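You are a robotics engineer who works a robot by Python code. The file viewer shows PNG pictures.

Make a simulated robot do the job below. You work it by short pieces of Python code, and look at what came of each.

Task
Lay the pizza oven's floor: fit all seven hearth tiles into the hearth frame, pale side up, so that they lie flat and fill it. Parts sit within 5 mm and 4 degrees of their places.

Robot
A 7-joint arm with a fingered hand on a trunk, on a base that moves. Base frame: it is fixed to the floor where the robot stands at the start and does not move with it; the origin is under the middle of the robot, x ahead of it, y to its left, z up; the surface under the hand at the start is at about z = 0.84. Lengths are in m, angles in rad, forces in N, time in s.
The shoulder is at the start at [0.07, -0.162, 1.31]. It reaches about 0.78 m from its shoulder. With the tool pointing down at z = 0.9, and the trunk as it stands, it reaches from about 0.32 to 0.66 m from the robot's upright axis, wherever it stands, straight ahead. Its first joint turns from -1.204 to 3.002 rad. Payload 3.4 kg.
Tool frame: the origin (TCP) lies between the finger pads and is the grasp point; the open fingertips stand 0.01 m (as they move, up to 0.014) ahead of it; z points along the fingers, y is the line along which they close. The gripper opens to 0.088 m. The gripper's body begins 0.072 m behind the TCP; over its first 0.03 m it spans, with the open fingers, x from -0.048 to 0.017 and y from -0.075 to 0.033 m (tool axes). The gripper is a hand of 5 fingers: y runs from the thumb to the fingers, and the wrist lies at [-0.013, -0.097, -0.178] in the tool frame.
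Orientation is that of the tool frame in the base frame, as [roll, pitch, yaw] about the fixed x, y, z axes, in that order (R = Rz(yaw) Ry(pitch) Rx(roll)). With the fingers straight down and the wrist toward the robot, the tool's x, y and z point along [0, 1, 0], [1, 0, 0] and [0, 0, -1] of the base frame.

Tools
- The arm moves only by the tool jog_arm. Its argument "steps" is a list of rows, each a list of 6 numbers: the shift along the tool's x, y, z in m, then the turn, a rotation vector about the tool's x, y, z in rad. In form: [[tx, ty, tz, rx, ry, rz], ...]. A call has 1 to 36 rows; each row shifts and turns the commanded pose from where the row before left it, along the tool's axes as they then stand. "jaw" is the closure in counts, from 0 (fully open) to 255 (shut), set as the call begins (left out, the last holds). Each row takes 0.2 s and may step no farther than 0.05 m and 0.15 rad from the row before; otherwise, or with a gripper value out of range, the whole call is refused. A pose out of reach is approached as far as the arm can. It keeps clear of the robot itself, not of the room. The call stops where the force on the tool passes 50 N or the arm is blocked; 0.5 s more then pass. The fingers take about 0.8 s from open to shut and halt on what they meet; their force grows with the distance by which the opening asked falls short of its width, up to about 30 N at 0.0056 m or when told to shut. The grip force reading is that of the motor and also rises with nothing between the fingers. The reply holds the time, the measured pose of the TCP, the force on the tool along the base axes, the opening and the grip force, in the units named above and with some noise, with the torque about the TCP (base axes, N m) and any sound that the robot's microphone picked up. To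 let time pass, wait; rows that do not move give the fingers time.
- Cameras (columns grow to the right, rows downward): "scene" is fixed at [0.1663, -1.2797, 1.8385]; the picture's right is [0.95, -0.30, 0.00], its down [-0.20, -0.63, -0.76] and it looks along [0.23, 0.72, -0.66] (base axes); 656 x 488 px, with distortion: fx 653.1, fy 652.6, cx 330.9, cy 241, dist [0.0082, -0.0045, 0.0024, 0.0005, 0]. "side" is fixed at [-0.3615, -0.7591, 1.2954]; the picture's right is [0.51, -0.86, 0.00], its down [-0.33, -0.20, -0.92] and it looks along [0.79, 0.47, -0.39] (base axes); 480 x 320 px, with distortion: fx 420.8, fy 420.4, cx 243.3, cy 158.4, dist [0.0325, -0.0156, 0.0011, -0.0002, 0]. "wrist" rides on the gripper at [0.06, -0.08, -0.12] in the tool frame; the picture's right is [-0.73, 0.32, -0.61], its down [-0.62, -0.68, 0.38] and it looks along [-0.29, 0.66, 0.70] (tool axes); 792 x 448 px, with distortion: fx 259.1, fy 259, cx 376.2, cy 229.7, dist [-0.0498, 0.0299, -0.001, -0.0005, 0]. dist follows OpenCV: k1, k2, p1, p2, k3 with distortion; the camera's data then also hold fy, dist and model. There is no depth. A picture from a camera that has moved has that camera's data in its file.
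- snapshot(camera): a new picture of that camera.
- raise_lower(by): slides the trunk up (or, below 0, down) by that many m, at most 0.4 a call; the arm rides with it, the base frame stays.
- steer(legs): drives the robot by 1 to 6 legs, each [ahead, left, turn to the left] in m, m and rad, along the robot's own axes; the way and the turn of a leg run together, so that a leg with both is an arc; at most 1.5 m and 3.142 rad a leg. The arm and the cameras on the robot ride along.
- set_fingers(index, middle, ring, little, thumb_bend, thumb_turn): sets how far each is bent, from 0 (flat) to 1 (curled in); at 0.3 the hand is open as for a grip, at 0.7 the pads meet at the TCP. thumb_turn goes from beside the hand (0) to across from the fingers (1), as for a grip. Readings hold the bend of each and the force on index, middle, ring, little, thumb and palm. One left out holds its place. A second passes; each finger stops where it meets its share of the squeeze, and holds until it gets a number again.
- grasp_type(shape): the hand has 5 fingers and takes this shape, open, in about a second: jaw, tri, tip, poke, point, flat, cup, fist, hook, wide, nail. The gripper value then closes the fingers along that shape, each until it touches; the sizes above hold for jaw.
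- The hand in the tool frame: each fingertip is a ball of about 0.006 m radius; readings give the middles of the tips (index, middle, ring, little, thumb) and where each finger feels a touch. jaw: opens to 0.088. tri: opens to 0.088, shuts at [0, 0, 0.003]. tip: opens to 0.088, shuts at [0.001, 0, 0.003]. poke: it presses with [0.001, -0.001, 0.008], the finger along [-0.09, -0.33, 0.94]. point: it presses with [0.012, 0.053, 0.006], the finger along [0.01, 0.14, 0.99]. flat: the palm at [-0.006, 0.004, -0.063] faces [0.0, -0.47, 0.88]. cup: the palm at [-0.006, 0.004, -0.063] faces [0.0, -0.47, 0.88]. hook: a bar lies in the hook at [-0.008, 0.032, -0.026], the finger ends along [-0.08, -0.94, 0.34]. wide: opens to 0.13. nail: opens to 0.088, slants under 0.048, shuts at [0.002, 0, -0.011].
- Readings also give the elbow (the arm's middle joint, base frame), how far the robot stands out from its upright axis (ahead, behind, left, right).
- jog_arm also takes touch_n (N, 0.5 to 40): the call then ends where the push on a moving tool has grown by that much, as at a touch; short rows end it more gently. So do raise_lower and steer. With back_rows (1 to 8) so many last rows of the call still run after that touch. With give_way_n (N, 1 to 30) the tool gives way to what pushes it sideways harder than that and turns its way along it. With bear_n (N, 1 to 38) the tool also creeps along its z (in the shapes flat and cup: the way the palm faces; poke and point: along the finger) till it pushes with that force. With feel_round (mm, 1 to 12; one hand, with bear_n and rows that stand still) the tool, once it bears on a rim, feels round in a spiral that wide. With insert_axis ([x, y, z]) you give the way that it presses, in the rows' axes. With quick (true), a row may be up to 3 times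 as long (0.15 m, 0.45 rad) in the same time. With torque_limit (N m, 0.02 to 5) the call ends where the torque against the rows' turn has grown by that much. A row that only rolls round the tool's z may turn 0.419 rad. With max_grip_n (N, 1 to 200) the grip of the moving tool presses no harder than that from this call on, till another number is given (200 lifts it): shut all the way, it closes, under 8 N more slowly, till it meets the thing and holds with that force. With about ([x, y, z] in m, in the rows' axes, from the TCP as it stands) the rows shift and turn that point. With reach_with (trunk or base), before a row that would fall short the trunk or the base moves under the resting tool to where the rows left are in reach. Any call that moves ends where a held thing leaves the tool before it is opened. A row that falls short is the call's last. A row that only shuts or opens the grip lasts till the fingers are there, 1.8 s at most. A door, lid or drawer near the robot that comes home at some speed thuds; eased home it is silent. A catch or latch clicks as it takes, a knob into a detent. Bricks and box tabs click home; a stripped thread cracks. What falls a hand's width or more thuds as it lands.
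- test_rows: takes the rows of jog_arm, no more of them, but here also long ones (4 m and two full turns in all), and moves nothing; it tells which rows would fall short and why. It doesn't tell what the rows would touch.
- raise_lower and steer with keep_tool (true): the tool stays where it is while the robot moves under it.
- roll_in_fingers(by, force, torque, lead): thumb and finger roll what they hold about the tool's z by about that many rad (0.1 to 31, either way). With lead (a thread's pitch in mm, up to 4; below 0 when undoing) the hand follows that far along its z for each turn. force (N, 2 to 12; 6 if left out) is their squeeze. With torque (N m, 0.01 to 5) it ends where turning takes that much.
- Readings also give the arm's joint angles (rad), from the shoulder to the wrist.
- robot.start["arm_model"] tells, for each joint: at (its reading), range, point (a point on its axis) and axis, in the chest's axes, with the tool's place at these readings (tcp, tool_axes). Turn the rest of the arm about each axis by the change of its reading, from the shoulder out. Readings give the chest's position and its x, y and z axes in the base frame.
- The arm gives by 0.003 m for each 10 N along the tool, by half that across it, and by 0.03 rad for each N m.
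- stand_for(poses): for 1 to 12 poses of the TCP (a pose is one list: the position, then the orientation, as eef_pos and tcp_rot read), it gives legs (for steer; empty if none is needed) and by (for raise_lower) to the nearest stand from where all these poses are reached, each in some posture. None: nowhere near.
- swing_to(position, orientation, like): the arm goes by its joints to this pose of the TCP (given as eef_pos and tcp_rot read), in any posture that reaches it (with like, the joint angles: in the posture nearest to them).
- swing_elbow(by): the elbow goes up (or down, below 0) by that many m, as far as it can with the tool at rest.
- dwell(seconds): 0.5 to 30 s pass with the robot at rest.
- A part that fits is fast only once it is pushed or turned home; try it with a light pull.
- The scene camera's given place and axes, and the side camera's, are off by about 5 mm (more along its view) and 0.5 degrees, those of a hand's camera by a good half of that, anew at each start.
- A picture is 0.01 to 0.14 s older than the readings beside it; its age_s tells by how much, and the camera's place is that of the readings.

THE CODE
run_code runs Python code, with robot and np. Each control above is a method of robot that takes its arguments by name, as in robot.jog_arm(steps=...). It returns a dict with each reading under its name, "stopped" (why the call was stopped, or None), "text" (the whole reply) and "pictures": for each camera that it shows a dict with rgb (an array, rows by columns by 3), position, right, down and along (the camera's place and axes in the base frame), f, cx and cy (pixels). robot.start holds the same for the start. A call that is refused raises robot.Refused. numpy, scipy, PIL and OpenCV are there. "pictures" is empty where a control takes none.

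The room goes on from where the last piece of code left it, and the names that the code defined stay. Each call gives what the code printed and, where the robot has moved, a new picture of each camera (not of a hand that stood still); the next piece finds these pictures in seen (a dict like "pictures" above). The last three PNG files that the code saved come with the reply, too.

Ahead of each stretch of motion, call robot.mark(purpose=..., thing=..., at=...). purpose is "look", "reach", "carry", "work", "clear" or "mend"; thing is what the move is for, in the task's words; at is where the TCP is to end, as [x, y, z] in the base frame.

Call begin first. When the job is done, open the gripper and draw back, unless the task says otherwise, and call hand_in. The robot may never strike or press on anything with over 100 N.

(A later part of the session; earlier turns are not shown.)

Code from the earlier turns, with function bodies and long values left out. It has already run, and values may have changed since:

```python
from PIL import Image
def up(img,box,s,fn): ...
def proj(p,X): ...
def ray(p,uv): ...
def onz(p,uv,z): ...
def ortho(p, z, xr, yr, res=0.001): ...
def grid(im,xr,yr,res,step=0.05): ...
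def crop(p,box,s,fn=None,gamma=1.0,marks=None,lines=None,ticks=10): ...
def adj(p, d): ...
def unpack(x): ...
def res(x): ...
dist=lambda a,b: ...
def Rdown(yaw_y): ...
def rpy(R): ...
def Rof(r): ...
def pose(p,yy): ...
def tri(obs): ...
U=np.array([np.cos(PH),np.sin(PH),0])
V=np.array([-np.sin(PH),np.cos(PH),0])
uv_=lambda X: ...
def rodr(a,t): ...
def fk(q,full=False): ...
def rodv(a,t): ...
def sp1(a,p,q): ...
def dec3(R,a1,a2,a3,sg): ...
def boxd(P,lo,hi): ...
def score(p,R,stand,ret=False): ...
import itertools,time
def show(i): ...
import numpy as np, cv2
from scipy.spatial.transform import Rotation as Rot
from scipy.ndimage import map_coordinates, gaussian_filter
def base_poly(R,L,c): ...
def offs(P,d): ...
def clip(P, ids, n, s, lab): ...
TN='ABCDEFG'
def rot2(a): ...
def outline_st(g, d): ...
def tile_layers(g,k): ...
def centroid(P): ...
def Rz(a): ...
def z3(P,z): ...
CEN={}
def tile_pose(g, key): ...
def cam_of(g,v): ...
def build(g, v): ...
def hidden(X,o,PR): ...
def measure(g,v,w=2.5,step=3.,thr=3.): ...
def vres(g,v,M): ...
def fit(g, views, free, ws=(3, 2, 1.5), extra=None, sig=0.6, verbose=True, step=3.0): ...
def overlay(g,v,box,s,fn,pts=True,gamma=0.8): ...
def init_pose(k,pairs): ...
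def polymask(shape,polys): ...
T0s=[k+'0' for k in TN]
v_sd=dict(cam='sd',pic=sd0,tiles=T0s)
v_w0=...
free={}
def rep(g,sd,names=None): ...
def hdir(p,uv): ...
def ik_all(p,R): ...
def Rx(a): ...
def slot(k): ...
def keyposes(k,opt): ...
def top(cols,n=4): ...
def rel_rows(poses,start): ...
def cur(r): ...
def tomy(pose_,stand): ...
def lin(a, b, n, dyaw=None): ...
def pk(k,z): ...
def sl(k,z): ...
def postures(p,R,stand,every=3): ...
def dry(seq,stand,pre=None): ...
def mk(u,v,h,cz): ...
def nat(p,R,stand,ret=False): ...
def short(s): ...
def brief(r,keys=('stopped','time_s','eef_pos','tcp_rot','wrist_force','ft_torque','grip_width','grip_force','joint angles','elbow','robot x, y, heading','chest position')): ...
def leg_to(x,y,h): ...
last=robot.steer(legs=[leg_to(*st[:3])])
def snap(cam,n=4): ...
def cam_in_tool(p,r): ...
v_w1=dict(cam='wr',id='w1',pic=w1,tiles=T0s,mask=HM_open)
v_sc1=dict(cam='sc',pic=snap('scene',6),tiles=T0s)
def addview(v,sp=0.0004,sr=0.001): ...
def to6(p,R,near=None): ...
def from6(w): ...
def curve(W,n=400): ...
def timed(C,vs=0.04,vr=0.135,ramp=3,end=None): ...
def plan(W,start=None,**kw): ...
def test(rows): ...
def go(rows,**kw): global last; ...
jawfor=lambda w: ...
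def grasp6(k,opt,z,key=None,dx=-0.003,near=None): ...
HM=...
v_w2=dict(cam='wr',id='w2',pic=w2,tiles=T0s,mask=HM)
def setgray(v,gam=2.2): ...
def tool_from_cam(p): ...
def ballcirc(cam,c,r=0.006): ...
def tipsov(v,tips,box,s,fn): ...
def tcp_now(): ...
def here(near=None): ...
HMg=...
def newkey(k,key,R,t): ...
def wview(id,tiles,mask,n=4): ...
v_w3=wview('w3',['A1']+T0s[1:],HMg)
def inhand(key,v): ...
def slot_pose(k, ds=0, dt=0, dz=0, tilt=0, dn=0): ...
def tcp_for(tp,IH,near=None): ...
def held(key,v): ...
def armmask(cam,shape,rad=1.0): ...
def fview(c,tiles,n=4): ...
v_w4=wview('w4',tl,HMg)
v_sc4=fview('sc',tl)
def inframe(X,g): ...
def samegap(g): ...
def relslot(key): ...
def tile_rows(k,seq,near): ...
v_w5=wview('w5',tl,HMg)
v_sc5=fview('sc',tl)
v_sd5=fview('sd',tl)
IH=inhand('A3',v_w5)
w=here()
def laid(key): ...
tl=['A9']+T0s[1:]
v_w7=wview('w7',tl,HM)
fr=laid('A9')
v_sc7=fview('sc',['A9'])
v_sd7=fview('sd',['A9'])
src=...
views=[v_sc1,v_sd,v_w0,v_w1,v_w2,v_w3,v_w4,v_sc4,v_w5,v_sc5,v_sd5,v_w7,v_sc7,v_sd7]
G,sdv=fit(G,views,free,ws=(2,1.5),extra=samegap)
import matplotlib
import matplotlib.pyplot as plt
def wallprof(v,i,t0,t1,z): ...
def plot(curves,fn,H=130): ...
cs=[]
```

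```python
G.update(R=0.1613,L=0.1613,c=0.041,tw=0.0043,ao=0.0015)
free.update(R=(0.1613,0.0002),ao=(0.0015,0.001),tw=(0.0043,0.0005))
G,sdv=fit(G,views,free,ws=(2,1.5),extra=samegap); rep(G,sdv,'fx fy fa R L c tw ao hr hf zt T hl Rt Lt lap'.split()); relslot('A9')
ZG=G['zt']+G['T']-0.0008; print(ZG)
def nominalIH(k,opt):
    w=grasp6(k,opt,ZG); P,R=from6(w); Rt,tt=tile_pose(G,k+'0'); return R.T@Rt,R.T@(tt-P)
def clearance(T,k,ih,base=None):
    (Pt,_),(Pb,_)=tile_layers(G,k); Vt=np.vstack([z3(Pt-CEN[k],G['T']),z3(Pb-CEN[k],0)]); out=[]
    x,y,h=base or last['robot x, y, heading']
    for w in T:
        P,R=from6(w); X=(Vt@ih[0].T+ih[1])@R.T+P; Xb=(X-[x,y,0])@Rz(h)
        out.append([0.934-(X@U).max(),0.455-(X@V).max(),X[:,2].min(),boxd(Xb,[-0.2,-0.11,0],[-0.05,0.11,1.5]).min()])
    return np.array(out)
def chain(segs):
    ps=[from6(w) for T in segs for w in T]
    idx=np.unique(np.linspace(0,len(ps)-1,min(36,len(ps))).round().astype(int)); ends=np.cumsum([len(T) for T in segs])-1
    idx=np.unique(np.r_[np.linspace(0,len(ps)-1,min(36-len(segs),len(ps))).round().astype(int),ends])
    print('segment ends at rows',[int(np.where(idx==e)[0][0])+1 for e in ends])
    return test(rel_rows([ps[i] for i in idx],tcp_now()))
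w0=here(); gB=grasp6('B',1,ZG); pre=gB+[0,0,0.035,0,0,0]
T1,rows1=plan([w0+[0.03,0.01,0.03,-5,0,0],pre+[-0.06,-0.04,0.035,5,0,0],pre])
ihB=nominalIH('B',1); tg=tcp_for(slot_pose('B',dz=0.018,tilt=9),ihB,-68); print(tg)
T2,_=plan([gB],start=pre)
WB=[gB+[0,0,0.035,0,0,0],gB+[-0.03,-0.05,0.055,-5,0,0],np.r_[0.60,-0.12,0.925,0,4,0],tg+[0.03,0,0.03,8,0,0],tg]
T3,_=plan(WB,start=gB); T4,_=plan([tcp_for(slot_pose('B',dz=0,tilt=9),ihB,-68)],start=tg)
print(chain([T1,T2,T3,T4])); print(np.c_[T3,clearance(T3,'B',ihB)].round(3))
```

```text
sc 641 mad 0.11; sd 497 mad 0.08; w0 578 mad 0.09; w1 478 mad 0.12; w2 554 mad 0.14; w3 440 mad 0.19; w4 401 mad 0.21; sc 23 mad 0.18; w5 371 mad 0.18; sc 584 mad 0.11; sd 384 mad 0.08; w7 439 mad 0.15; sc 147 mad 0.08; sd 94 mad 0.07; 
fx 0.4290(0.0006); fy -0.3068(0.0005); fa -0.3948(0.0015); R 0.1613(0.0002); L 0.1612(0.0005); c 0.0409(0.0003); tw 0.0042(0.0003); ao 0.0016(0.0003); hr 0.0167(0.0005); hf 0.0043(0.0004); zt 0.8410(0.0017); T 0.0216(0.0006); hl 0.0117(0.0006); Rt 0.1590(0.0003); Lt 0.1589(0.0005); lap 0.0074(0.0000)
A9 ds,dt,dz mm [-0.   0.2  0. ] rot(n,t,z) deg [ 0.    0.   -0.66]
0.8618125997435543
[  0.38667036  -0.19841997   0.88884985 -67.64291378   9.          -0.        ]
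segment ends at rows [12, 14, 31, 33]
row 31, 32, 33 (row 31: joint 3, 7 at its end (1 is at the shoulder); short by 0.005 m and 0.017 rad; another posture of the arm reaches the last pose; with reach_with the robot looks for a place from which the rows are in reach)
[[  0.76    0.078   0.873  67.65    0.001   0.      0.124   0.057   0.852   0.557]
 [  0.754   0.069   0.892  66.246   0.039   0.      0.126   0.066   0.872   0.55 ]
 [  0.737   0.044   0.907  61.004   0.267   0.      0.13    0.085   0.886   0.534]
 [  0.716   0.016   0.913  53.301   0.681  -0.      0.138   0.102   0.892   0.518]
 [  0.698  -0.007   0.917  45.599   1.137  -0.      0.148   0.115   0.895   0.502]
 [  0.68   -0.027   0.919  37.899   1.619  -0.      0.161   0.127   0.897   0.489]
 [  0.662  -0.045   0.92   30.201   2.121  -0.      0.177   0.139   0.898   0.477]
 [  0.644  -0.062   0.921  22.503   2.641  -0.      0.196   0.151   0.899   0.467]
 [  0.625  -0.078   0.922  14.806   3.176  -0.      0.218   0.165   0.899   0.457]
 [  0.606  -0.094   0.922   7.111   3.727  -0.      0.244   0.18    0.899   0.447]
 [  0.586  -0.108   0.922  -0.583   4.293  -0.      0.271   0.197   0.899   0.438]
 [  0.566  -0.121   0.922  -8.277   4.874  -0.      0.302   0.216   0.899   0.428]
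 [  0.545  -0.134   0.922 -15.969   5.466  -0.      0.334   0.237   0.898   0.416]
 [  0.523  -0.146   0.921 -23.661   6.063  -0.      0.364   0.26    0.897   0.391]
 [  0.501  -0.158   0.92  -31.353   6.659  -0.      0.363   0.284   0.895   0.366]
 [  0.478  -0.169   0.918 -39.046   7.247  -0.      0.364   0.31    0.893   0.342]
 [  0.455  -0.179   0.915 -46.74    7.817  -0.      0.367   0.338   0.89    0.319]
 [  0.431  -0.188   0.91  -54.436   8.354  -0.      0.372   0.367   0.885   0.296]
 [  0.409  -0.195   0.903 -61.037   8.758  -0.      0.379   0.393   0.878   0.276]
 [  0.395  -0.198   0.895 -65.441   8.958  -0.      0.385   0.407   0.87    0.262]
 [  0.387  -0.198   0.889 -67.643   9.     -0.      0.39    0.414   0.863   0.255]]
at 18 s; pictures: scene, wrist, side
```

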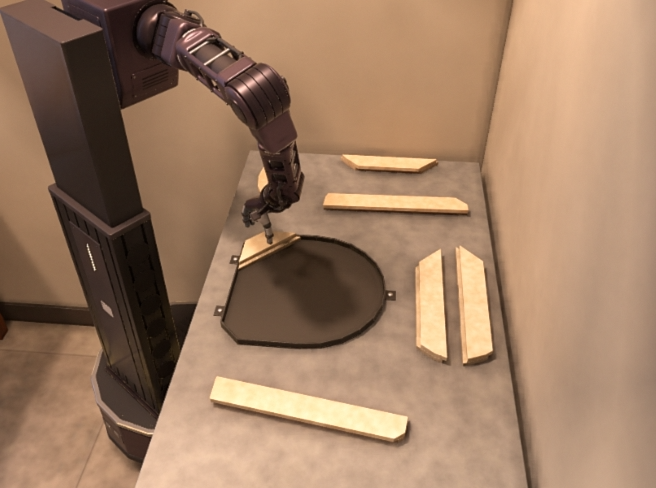

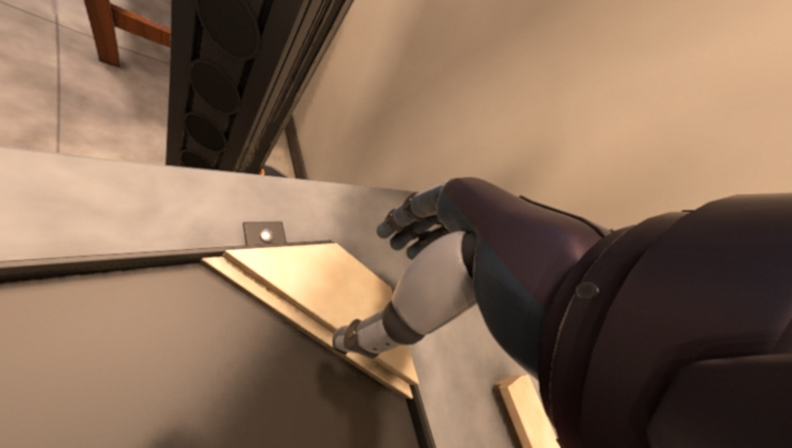

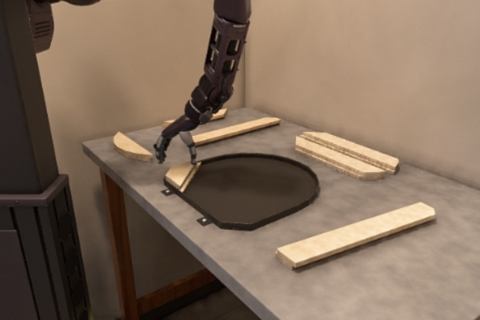

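```python
robot.mark(purpose='reach',thing='second hearth tile',at=[float(x) for x in gB[:3]])
go(rows1); print(here(),pre)
ON={k:k+'0' for k in TN}; ON['A']='A9'
NW=[8]
def look(mask,fr,tiles=None,fixed=True,ws=(4,2,1.5),usef=True):
    global G
    id='w%d'%NW[0]; NW[0]+=1; tiles=tiles or list(ON.values())
    v=wview(id,tiles,mask); v['close']=True; v['use']=v_w5['use']; fr=dict(fr)
    for i in range(6): fr['%s_%d'%(id,i)]=(0,0.0007 if i<3 else 0.0012)
    vs=[v]
    if fixed: vs+=[fview('sc',tiles),fview('sd',tiles)]
    G,s_=fit(G,vs,fr,ws=ws); print('view offs',[round(G['%s_%d'%(id,i)]*1000,1) for i in range(6)])
    return vs,s_
def ontable(key,s=0.002): return {key+'x':(G[key+'x'],s),key+'y':(G[key+'y'],s),key+'n':(G[key+'n'],0.01)}
old=[G['B0'+c] for c in 'xyn']
vs,s_=look(HM,ontable('B0')); print(np.array([G['B0'+c] for c in 'xyn'])-old); VB=vs
overlay(G,vs[0],(0,120,560,448),2.5,'a.png')
```

```text
stopped None | time_s 21.9 | eef_pos [0.7623, 0.0766, 0.8967] | tcp_rot [3.137, -0.003, 2.752] | wrist_force [0.3, -0.6, 0.1] | ft_torque [0.0, 0.02, -0.03] | grip_width 0.0657 | grip_force 0.0 | joint angles [1.157, 0.929, -1.782, 0.991, 2.381, -0.536, -1.136] | elbow [0.5371, -0.1112, 1.2183] | robot x, y, heading [0.1137, 0.0965, 0.522] | chest position [0.1199, 0.0942, 1.3076]
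[ 0.76229167  0.07541063  0.89839939 67.58833622 -0.05046888  0.1638784 ] [ 0.76097529  0.07925117  0.8968126  67.76421422  0.          0.        ]
w8 309 mad 0.31; sc 604 mad 0.11; sd 448 mad 0.09; 
view offs [-0.2, -0.5, -0.2, 0.6, 0.4, -0.1]
[ 0.00091727 -0.00063537 -0.00118864]
at 22 s; pictures: scene, wrist, side, a.png
```

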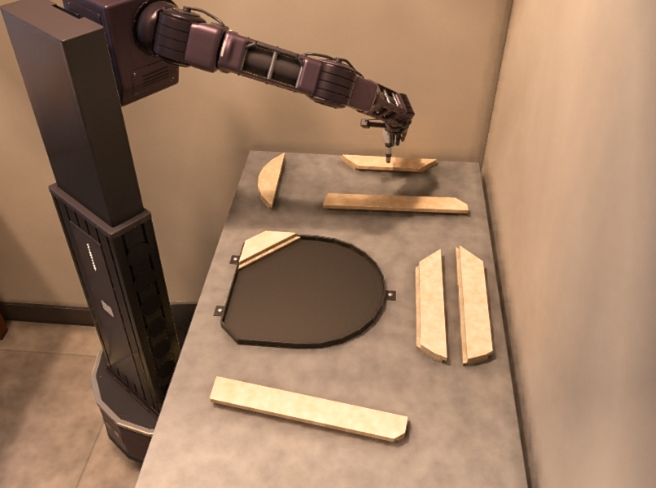

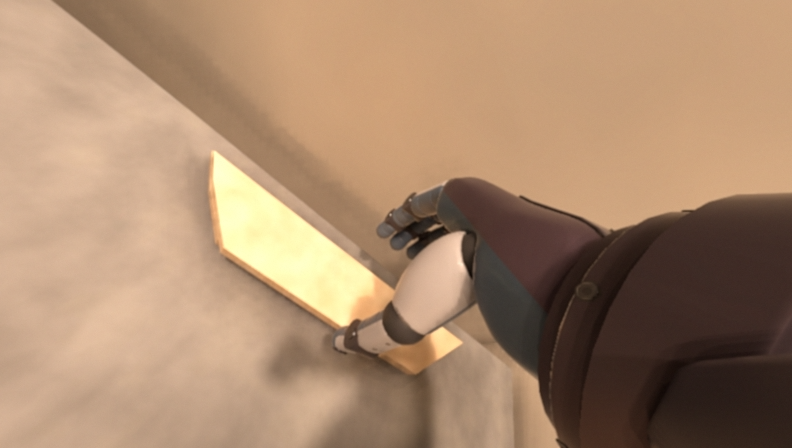

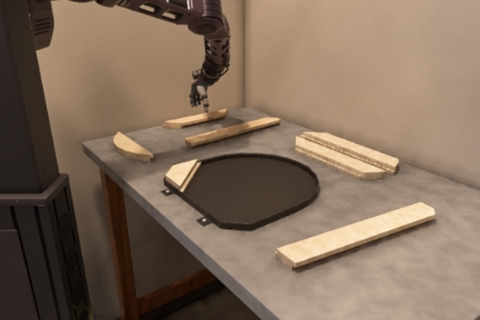

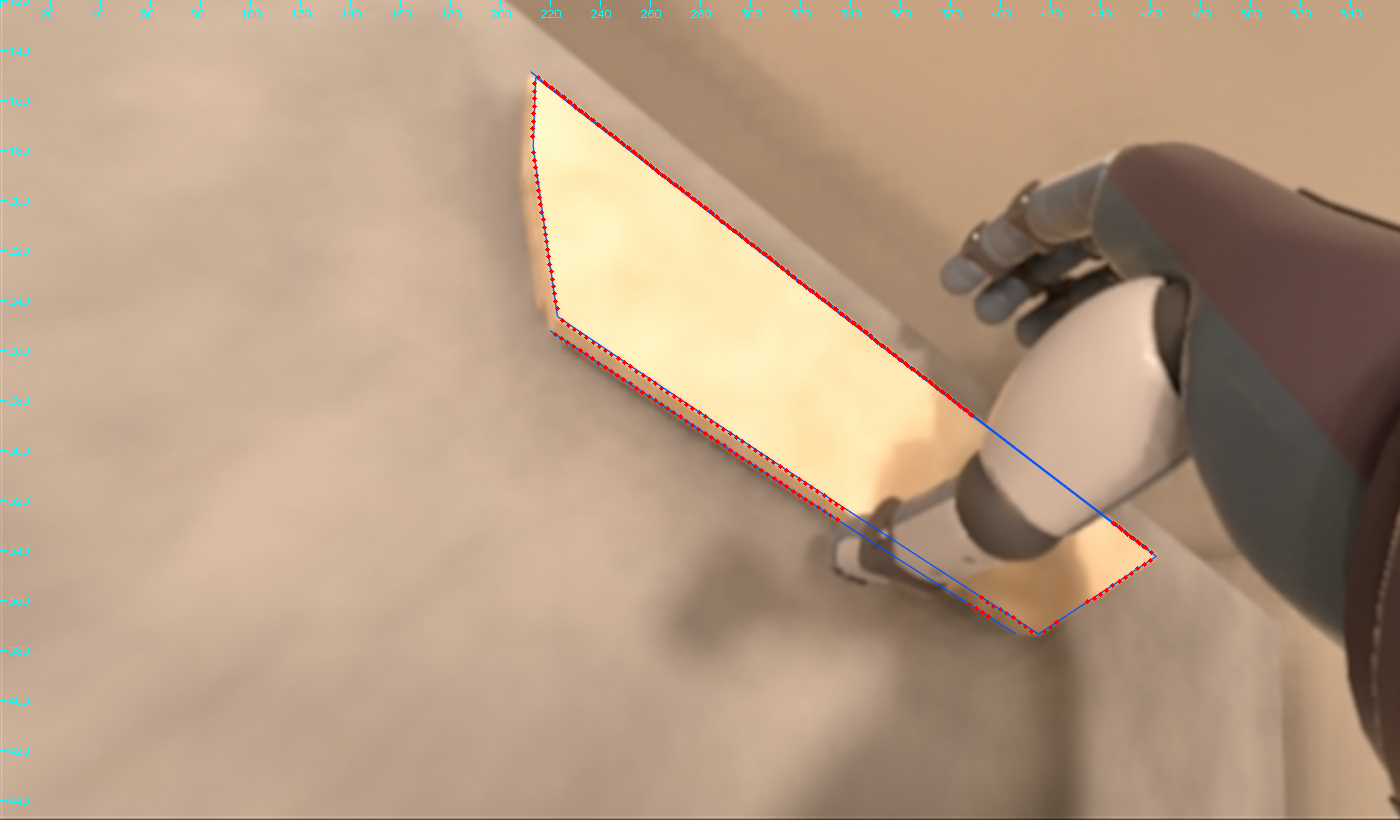

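```python
ZG=G['zt']+G['T']-0.0006
def grab(k,opt,near=None,dx=-0.003):
    w=here(near); g6=grasp6(k,opt,ZG,near=w[3],dx=dx); g6[:3]+=Rdown(g6[3])[:,1]*0.0015
    up_=g6.copy(); up_[2]=(w[2]+g6[2])/2+0.004
    T,rows=plan([up_,g6],start=w,vs=0.016,ramp=1,end=2)
    go(rows); e=here(w[3])-g6; print('error mm',(e[:3]*1000).round(1),e[3:].round(2),'eef err',((np.array(last['eef_pos'])-g6[:3])*1000).round(1),last['finger forces'])
    return e
def shut():
    go([[0]*6],jaw=255); print(last['finger forces'],last['fingertips'],last['touch'])
e=grab('B',1)
if abs(e[2])<0.0016 and np.hypot(e[0],e[1])<0.004 and not last['stopped']: shut()
```

```text
stopped None | time_s 23.1 | eef_pos [0.7635, 0.0823, 0.8618] | tcp_rot [3.137, -0.003, 2.752] | wrist_force [0.3, -0.6, -0.6] | ft_torque [0.01, -0.03, -0.01] | grip_width 0.0657 | grip_force 0.0 | joint angles [1.031, 0.827, -1.672, 0.808, 2.435, -0.571, -1.265] | elbow [0.5348, -0.0901, 1.188] | robot x, y, heading [0.1137, 0.0965, 0.522] | chest position [0.12, 0.0945, 1.3076]
error mm [ 1.1  1.5 -0.6] [-0.09 -0.13  0.22] eef err [ 1.   2.3 -0.2] [0.0, 0.0, 0.0, 0.0, 0.0, 0.0]
stopped None | time_s 24.4 | eef_pos [0.7634, 0.082, 0.8619] | tcp_rot [3.14, -0.002, 2.752] | wrist_force [0.2, -0.9, 1.2] | ft_torque [0.01, -0.01, 0.09] | grip_width 0.0423 | grip_force 29.8 | joint angles [1.033, 0.827, -1.672, 0.81, 2.433, -0.569, -1.267] | elbow [0.5344, -0.091, 1.1845] | robot x, y, heading [0.1137, 0.0965, 0.522] | chest position [0.1199, 0.0944, 1.3076]
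[10.3, 5.1, 3.9, 0.0, 19.2, 0.0] [[0.0047, 0.026, 0.0027], [-0.0091, 0.0262, 0.0043], [-0.0234, 0.0263, 0.0008], [-0.0367, 0.0242, -0.0096], [0.0004, -0.0312, 0.0028]] [[0.0045, 0.0228, 0.0028], [-0.0098, 0.0231, 0.0026], [-0.023, 0.0219, 0.0013], None, [0.0006, -0.0269, 0.0019]]
at 24 s; pictures: scene, wrist, side
```

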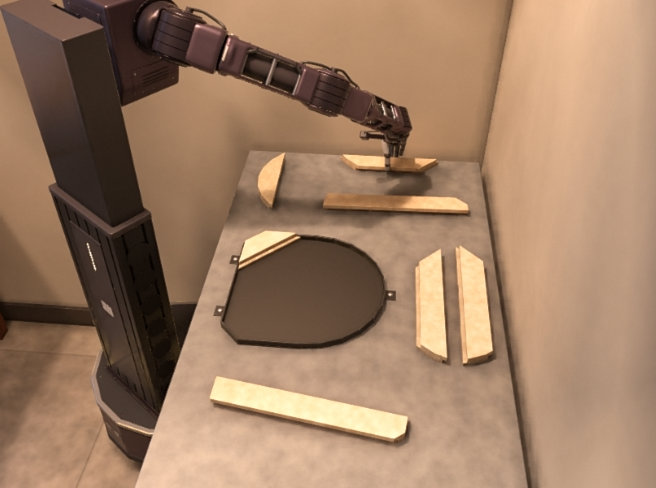

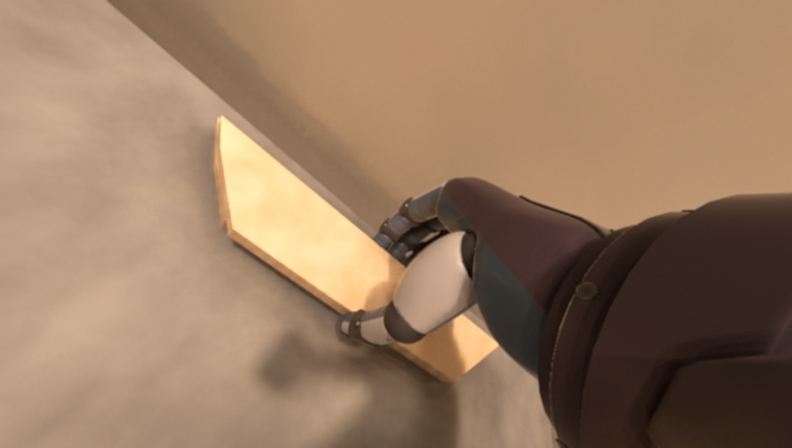

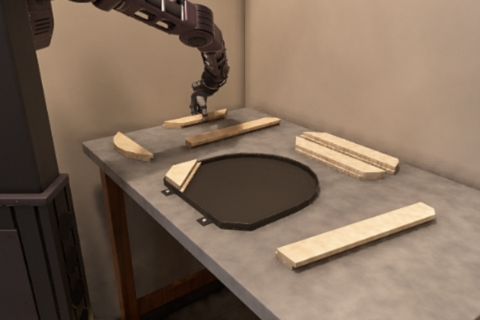

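```python
def take(k,opt):
    global IH
    key=k+'1'; newkey(k,key,*tile_pose(G,k+'0')); ON[k]=key
    vs,_=look(HMg,{key+'x':(G[key+'x'],.004),key+'y':(G[key+'y'],.004),key+'n':(G[key+'n'],.04)})
    IH=inhand(key,vs[0]); print('in hand',IH[1].round(4),np.degrees(Rot.from_matrix(nominalIH(k,opt)[0].T@IH[0]).as_rotvec()).round(2))
take('B',1)
def stand_now():
    x,y,h=last['robot x, y, heading']; return np.array([x,y,h,last['chest position'][2]])
def ride(w,s0,s1):
    # where pose w goes when the robot moves from stand s0 to s1
    w=np.array(w,float); w[:2]=s1[:2]+rot2(s1[2]-s0[2])@(w[:2]-s0[:2]); w[2]+=s1[3]-s0[3]; w[3]+=np.degrees(s1[2]-s0[2]); return w
def back(T,s1): s0=stand_now(); return np.array([ride(w,np.array(s1),s0) for w in T])
w0=here(); s0=stand_now()
T1,rows1=plan([w0+[0,0,0.03,0,0,0],w0+[-0.012,-0.03,0.05,0,0,0]],start=w0,vs=0.03,ramp=2,end=1)
def carryto(k,w,yaw,tilt=9,ds=0.001,mid=None):
    tg=tcp_for(slot_pose(k,ds=ds,dz=0.018,tilt=tilt),IH,yaw); d=tg-w
    W=[w+d*[.25,.25,0,.2,0,0]+[0,0,max(0,0.92-w[2]),0,0,0]] if mid is None else list(mid)
    W+=[np.r_[tg[:2]-0.12*d[:2],0.925,tg[3]-0.06*d[3],tg[4:]],tg]
    return plan(W,start=w)
import io,contextlib
def quiet(f,*a,**k):
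    with contextlib.redirect_stdout(io.StringIO()): return f(*a,**k)
for du,dv,dh in[(-0.05,0,0),(-0.1,0,0),(-0.15,0,0),(-0.2,0,0),(-0.1,0,-10),(-0.15,0,-10),(-0.2,0,-10),(-0.1,0,-20),(-0.15,0,-20),(-0.1,0,10)]:
    s1=s0+np.r_[(du*U+dv*V)[:2],np.radians(dh),0]; w1=ride(T1[-1],s0,s1)
    T2,_=carryto('B',w1,-68); fin=tcp_for(slot_pose('B',tilt=9),IH,-68); out=[]
    for ex in(0,8,16):
        T3,_=plan([fin+[0,0,0,-ex,0,0]],start=T2[-1]); out.append(short(quiet(chain,[T1,back(T2,s1),back(T3,s1)])))
    print(du,dv,dh,out,clearance(T2,'B',IH,s1[:3]).min(0).round(3),np.round(w1,3))
```

```text
w9 254 mad 0.15; sc 584 mad 0.11; sd 431 mad 0.08; 
view offs [-0.2, -0.1, -0.6, -1.1, 0.1, -1.3]
in hand [-0.0027  0.0008  0.0205] [-0.13  0.12  0.09]
Traceback (most recent call last):
  File "code41", line 29, in <module>
    print(du,dv,dh,out,clearance(T2,'B',IH,s1[:3]).min(0).round(3),np.round(w1,3))
                       ~~~~~~~~~^^^^^^^^^^^^^^^^^^
  File "code38", line 10, in clearance
    x,y,h=base or last['robot x, y, heading']
          ^^^^^^^^^^^^^^^^^^^^^^^^^^^^^^^^^^^
ValueError: The truth value of an array with more than one element is ambiguous. Use a.any() or a.all()
at 24 s; pictures: scene, wrist, side
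```

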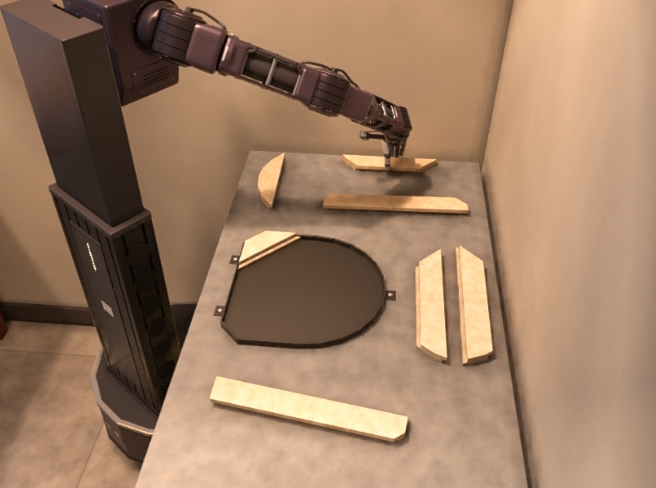

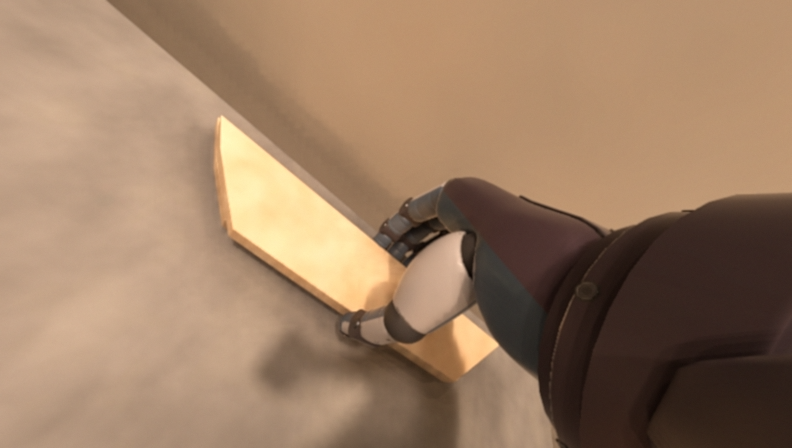

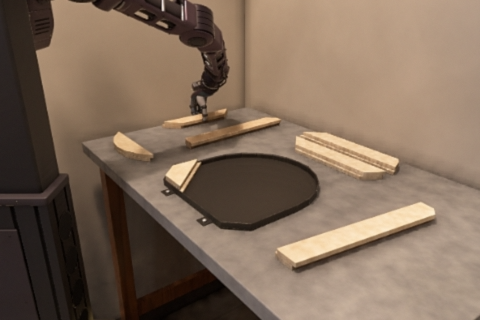

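```python
for du,dv,dh in[(-0.05,0,0),(-0.1,0,0),(-0.15,0,0),(-0.2,0,0),(-0.1,0,-10),(-0.15,0,-10),(-0.2,0,-10),(-0.1,0,-20),(-0.15,0,-20),(-0.2,0,-20),(-0.1,0,10)]:
    s1=s0+np.r_[(du*U+dv*V)[:2],np.radians(dh),0]; w1=ride(T1[-1],s0,s1)
    T2,_=carryto('B',w1,-68); fin=tcp_for(slot_pose('B',tilt=9),IH,-68); out=[]
    for ex in(0,8,16):
        T3,_=plan([fin+[0,0,0,-ex,0,0]],start=T2[-1]); out.append(short(quiet(chain,[T1,back(T2,s1),back(T3,s1)])))
    print(du,dv,dh,out,clearance(T2,'B',IH,list(s1[:3])).min(0).round(3),np.round(w1,3))
```

```text
-0.05 0 0 ['OK', 'OK', 'OK'] [0.175 0.092 0.863 0.302] [ 0.705  0.071  0.912 67.67  -0.116  0.13 ]
-0.1 0 0 ['OK', 'OK', 'OK'] [0.224 0.092 0.863 0.349] [ 0.659  0.09   0.912 67.67  -0.116  0.13 ]
-0.15 0 0 ['OK', 'OK', 'OK'] [0.273 0.092 0.863 0.397] [ 0.613  0.109  0.912 67.67  -0.116  0.13 ]
-0.2 0 0 ['OK', 'OK', 'OK'] [0.322 0.092 0.863 0.446] [ 0.567  0.128  0.912 67.67  -0.116  0.13 ]
-0.1 0 -10 ['OK', 'OK', 'OK'] [0.196 0.177 0.863 0.366] [ 0.642 -0.02   0.912 57.67  -0.116  0.13 ]
-0.15 0 -10 ['OK', 'OK', 'OK'] [0.245 0.177 0.863 0.414] [ 0.596 -0.001  0.912 57.67  -0.116  0.13 ]
-0.2 0 -10 ['OK', 'OK', 'OK'] [0.294 0.177 0.863 0.462] [ 0.549  0.018  0.912 57.67  -0.116  0.13 ]
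-0.1 0 -20 ['OK', 'OK', 'OK'] [0.192 0.261 0.863 0.384] [ 0.605 -0.126  0.912 47.67  -0.116  0.13 ]
-0.15 0 -20 ['OK', 'OK', 'OK'] [0.241 0.261 0.863 0.433] [ 0.559 -0.106  0.912 47.67  -0.116  0.13 ]
-0.2 0 -20 ['OK', 'OK', 'OK'] [0.289 0.261 0.863 0.481] [ 0.513 -0.087  0.912 47.67  -0.116  0.13 ]
-0.1 0 10 ['OK', 'OK', 'OK'] [ 0.274 -0.025  0.863  0.336] [ 0.657  0.201  0.912 77.67  -0.116  0.13 ]
at 24 s; pictures: scene, wrist, side
```

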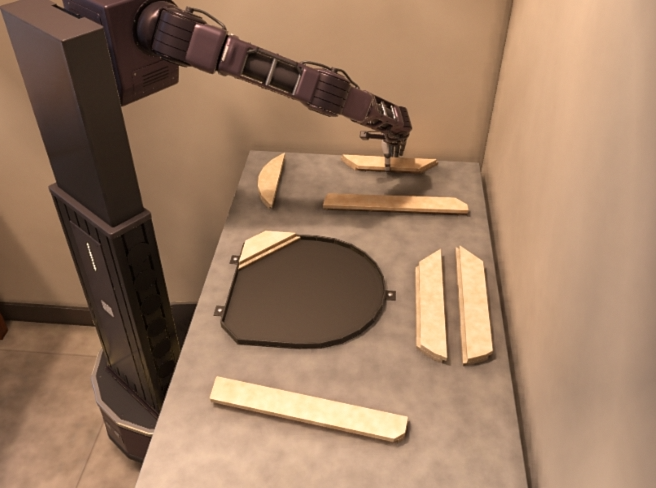

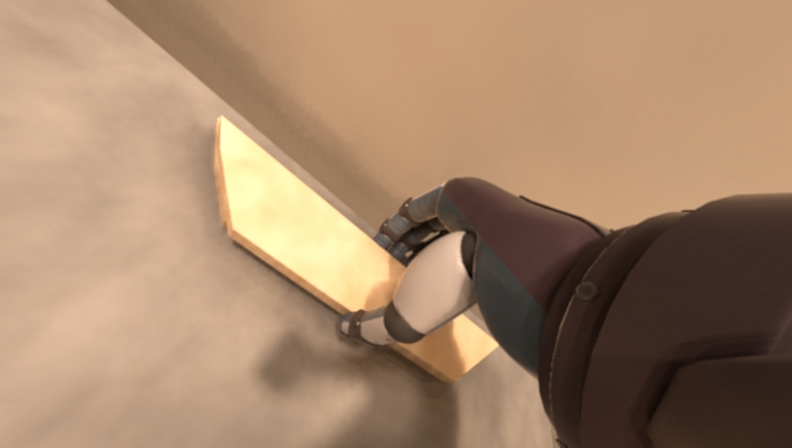

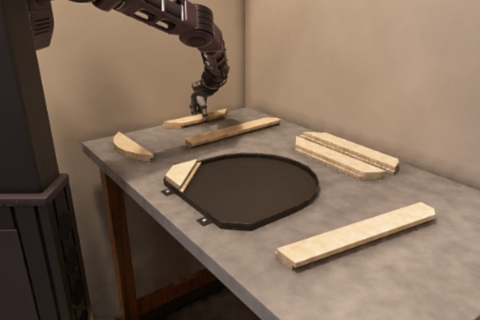

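```python
T2,_=carryto('B',T1[-1],-68); out=[]
for ex in(0,8,16):
    T3,_=plan([fin+[0,0,0,-ex,0,0]],start=T2[-1]); out.append(short(quiet(chain,[T1,T2,T3])))
print('no step',out)
robot.mark(purpose='carry',thing='second hearth tile',at=[float(x) for x in fin[:3]])
go(rows1); print(last['finger forces'],last['touch'])
def drive(s1):
    global last
    last=robot.steer(legs=[leg_to(*s1[:3])]); brief(last)
if not last['stopped']:
    if out!=['OK']*3: drive(s0+np.r_[(-0.11*U)[:2],np.radians(-15),0])
    T2,rows=carryto('B',here(),-68); print(test(rows),clearance(T2,'B',IH).min(0).round(3)); print(last['finger forces'],last['touch'])
```

```text
no step ['OK', 'OK', '28|j1, 6 |0.004']
stopped None | time_s 25.7 | eef_pos [0.7508, 0.0505, 0.9104] | tcp_rot [3.14, -0.002, 2.75] | wrist_force [0.1, 0.2, -3.9] | ft_torque [0.02, 0.01, -0.02] | grip_width 0.034 | grip_force 30.3 | joint angles [1.162, 1.042, -1.758, 1.126, 2.302, -0.531, -1.082] | elbow [0.5248, -0.1457, 1.2331] | robot x, y, heading [0.1137, 0.0964, 0.522] | chest position [0.1221, 0.0934, 1.3091]
[16.6, 8.8, 4.2, 0.0, 29.5, 0.0] [[0.0031, 0.0228, 0.003], [-0.0108, 0.0223, 0.0051], [-0.023, 0.0218, 0.0], None, [0.0018, -0.027, 0.0025]]
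stopped None | time_s 27.8 | eef_pos [0.6161, -0.0687, 0.9105] | tcp_rot [3.139, 0.001, 2.487] | wrist_force [-1.0, 0.2, -3.4] | ft_torque [-0.02, 0.05, -0.04] | grip_width 0.0331 | grip_force 29.7 | joint angles [1.161, 1.044, -1.758, 1.129, 2.302, -0.525, -1.084] | elbow [0.3483, -0.1995, 1.2334] | robot x, y, heading [0.0202, 0.138, 0.264] | chest position [0.0193, 0.135, 1.3081]
every row is in reach [0.202 0.219 0.863 0.377]
[15.8, 9.4, 5.8, 0.0, 30.7, 0.1] [[0.004, 0.023, 0.0031], [-0.0085, 0.0223, 0.0042], [-0.0231, 0.0237, -0.0003], None, [-0.0003, -0.0269, 0.0028]]
at 28 s; pictures: scene, wrist, side
```

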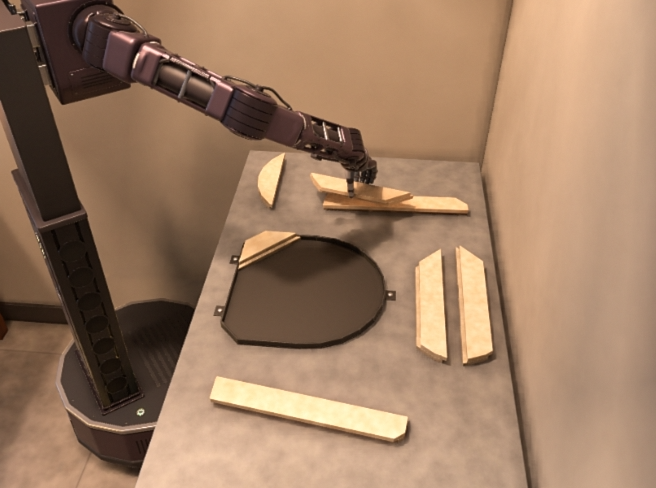

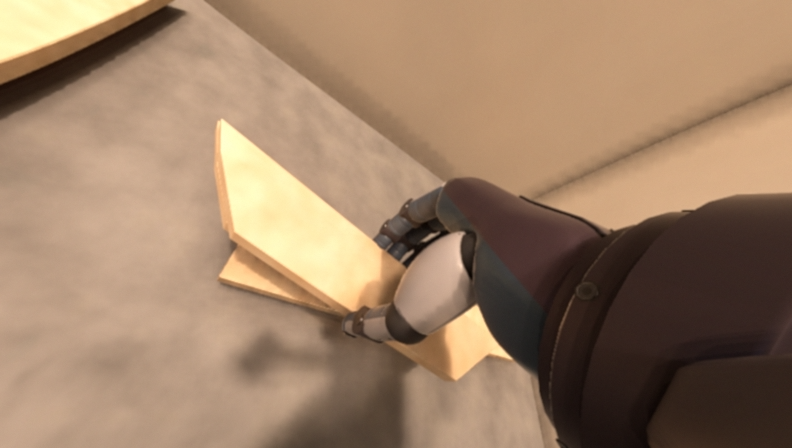

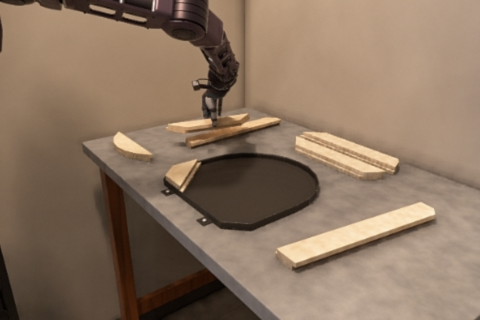

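```python
KN={k:2 for k in TN}
def relook(k,ws=(4,2,1.5),extra={},show=True):
    global IH
    key=k+'2'; P,R=tcp_now(); newkey(k,key,R@IH[0],R@IH[1]+P); ON[k]=key
    fr={key+'x':(G[key+'x'],.003),key+'y':(G[key+'y'],.003),key+'z':(G[key+'z'],.002),key+'n':(G[key+'n'],.03),key+'rx':(G[key+'rx'],.04),key+'ry':(G[key+'ry'],.03)}; fr.update(extra)
    vs,s_=look(HMg,fr,ws=ws); old=IH; IH=inhand(key,vs[0])
    print('in hand',IH[1].round(4),'change mm',((IH[1]-old[1])*1000).round(1),np.degrees(Rot.from_matrix(old[0].T@IH[0]).as_rotvec()).round(2),'sd',[round(s_[key+c]*1000,1) for c in('x','y','z','n','rx','ry')])
    return vs
vs=relook('B')
T2,rows=carryto('B',here(),-68); t=test(rows); print(t,clearance(T2,'B',IH).min(0).round(3))
if t.startswith('every'):
    go(rows); vs=relook('B'); relslot('B2')
    overlay(G,vs[0],(0,60,560,448),2.5,'a.png',gamma=0.6); overlay(G,vs[1],(200,190,380,320),7,'b.png')
```

```text
w10 336 mad 0.22; sc 556 mad 0.12; sd 428 mad 0.09; 
view offs [0.4, 0.6, -0.0, 0.2, 0.7, -0.6]
in hand [-0.0048  0.0019  0.0216] change mm [-2.   1.2  1. ] [-0.42 -0.69  0.45] sd [np.float64(0.2), np.float64(0.4), np.float64(0.2), np.float64(1.7), np.float64(2.0), np.float64(3.8)]
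every row is in reach [0.2   0.22  0.863 0.377]
stopped None | time_s 32.9 | eef_pos [0.3888, -0.2007, 0.8877] | tcp_rot [-2.975, -0.008, 0.383] | wrist_force [0.7, -0.5, -5.1] | ft_torque [-0.01, 0.0, 0.04] | grip_width 0.0331 | grip_force 30.1 | joint angles [0.89, 1.482, -1.817, 2.023, 0.571, -1.148, 2.482] | elbow [0.2417, -0.2868, 1.2731] | robot x, y, heading [0.0201, 0.138, 0.264] | chest position [0.0177, 0.1359, 1.3124]
w11 618 mad 0.21; sc 510 mad 0.12; sd 390 mad 0.08; 
view offs [0.5, -0.0, -1.2, -3.4, -1.3, -0.2]
in hand [-0.0062  0.0001  0.0205] change mm [-1.4 -1.8 -1.1] [ 2.84 -4.67 -0.39] sd [np.float64(0.1), np.float64(0.1), np.float64(0.2), np.float64(1.6), np.float64(2.4), np.float64(3.7)]
B2 ds,dt,dz mm [ 0.4 -2.1 22.7] rot(n,t,z) deg [ 2.82  4.32 -0.48]
at 33 s; pictures: scene, wrist, side, a.png, b.png
```

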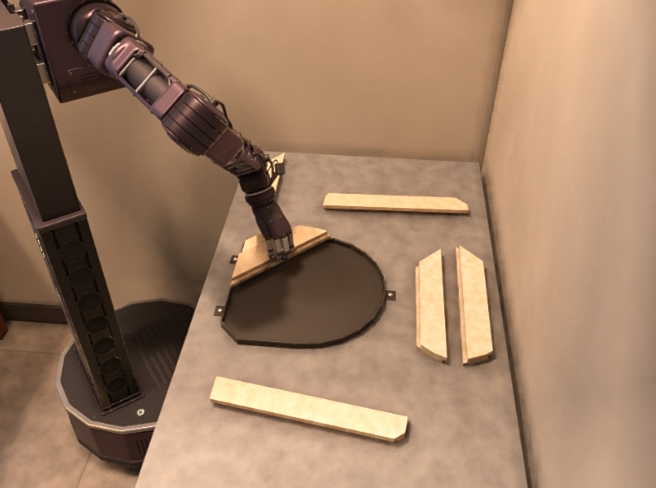

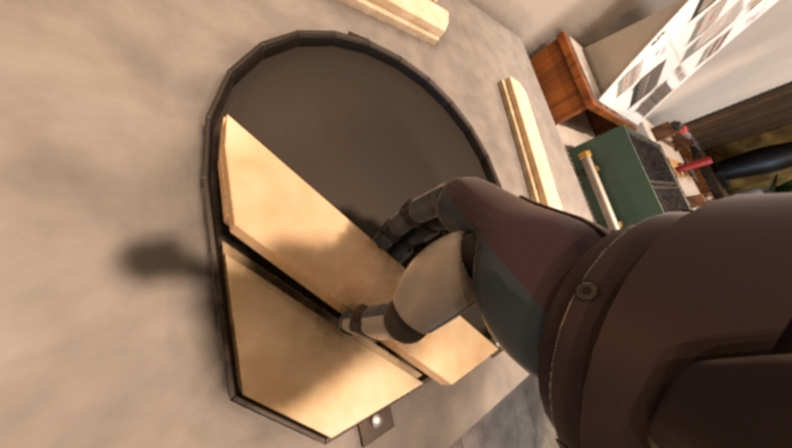

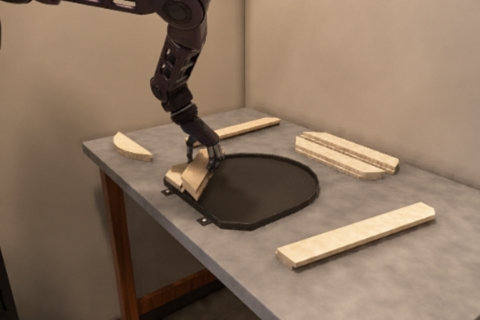

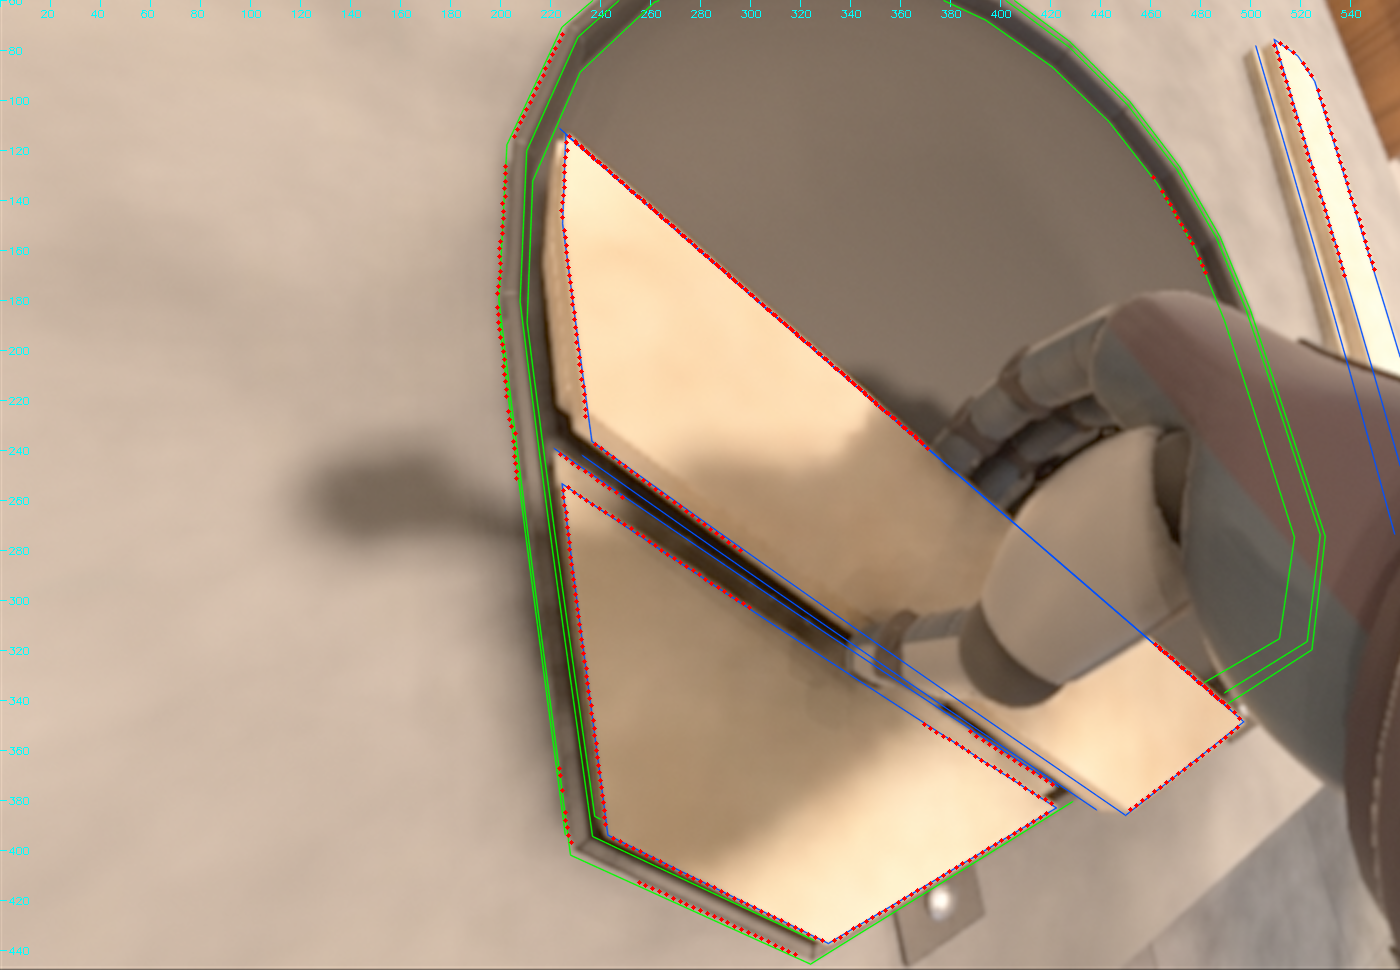

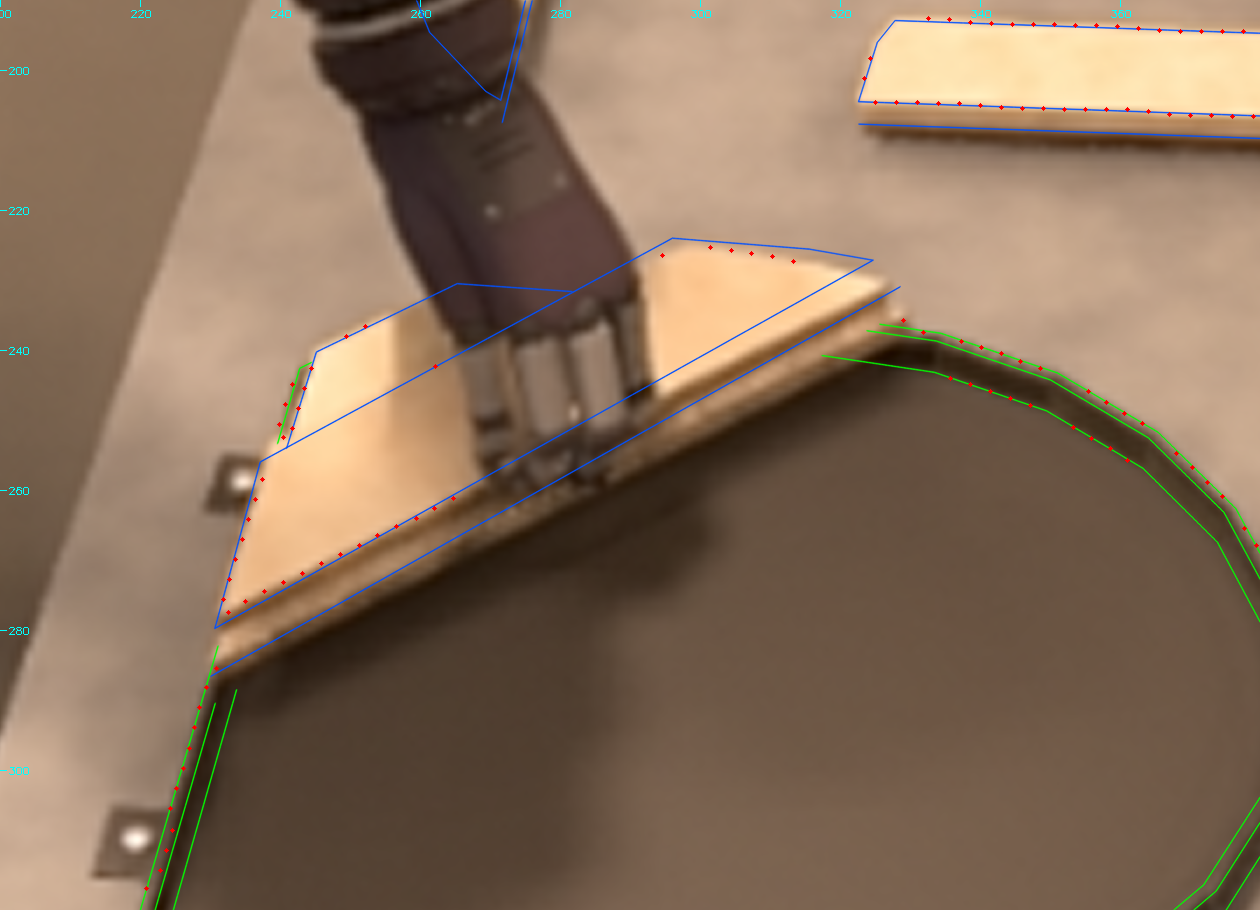

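```python
def inl(g,vs,key):
    s=0
    for v in vs:
        M=[m for m in measure(g,v,1.5) if m[0][0]==key]; r=vres(g,v,M); s+=np.exp(-0.5*(r/0.4)**2).sum()*(1 if v['cam']=='wr' else 2)
    return s
def robust(vs,key,fr,n=10,seed=0,sp=0.0015,sr=0.018):
    global G
    rng=np.random.default_rng(seed); own={k:v for k,v in fr.items() if k.startswith(key)}; res=[]
    vv=[dict(v,use=lambda lab:lab[0]==key,frame=True) for v in vs]
    for v in vv: v['tiles']=[t for t in v['tiles'] if t==key or t[1]=='9']
    for i in range(n):
        g=dict(G)
        for k in own: g[k]=own[k][0]+(0 if i==0 else rng.normal()*(sp if k[2:] in('x','y','z') else sr))
        g,_=fit(g,vv,own,ws=(5,2.5,1.5),verbose=False,step=4.); res.append((inl(g,vv,key),g))
    res.sort(key=lambda x:-x[0]); print('scores',[round(r[0]) for r in res])
    G,s_=fit(res[0][1],vs,fr,ws=(2,1.5,1.5)); return s_
def heldfree(key):
    P,R=tcp_now(); newkey(key[0],key,R@IH[0],R@IH[1]+P)
    return {key+'x':(G[key+'x'],.003),key+'y':(G[key+'y'],.003),key+'z':(G[key+'z'],.002),key+'n':(G[key+'n'],.03),key+'rx':(G[key+'rx'],.04),key+'ry':(G[key+'ry'],.02)}
def viewfree(v):
    for i in range(6): G['%s_%d'%(v['id'],i)]=0.
    return {'%s_%d'%(v['id'],i):(0,0.0007 if i<3 else 0.0012) for i in range(6)}
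IHn=nominalIH('B',1); IH=(IHn[0],np.array([-0.004,0.0015,0.021]))
t0=time.time(); fr=heldfree('B2'); fr.update(viewfree(vs[0])); s_=robust(vs,'B2',fr); print(time.time()-t0)
IH=inhand('B2',vs[0]); print(IH[1].round(4),np.degrees(Rot.from_matrix(IHn[0].T@IH[0]).as_rotvec()).round(2),[round(G['w11_%d'%i]*1000,1) for i in range(6)]); relslot('B2')
overlay(G,vs[0],(170,20,560,448),3,'a.png',gamma=0.6); overlay(G,vs[1],(200,190,380,320),7,'b.png'); overlay(G,vs[2],(140,120,260,230),9,'c.png')
```

```text
scores [242, 242, 242, 242, 242, 242, 242, 242, 221, 103]
w11 613 mad 0.15; sc 522 mad 0.12; sd 392 mad 0.08; 
6.786302804946899
[-0.003   0.0005  0.0212] [ 0.02  0.21 -1.72] [0.6, -0.0, -1.2, -3.4, -1.5, -0.0]
B2 ds,dt,dz mm [ 0.7  1.1 22. ] rot(n,t,z) deg [ 0.4   9.78 -2.16]
at 33 s; pictures: a.png, b.png, c.png
```

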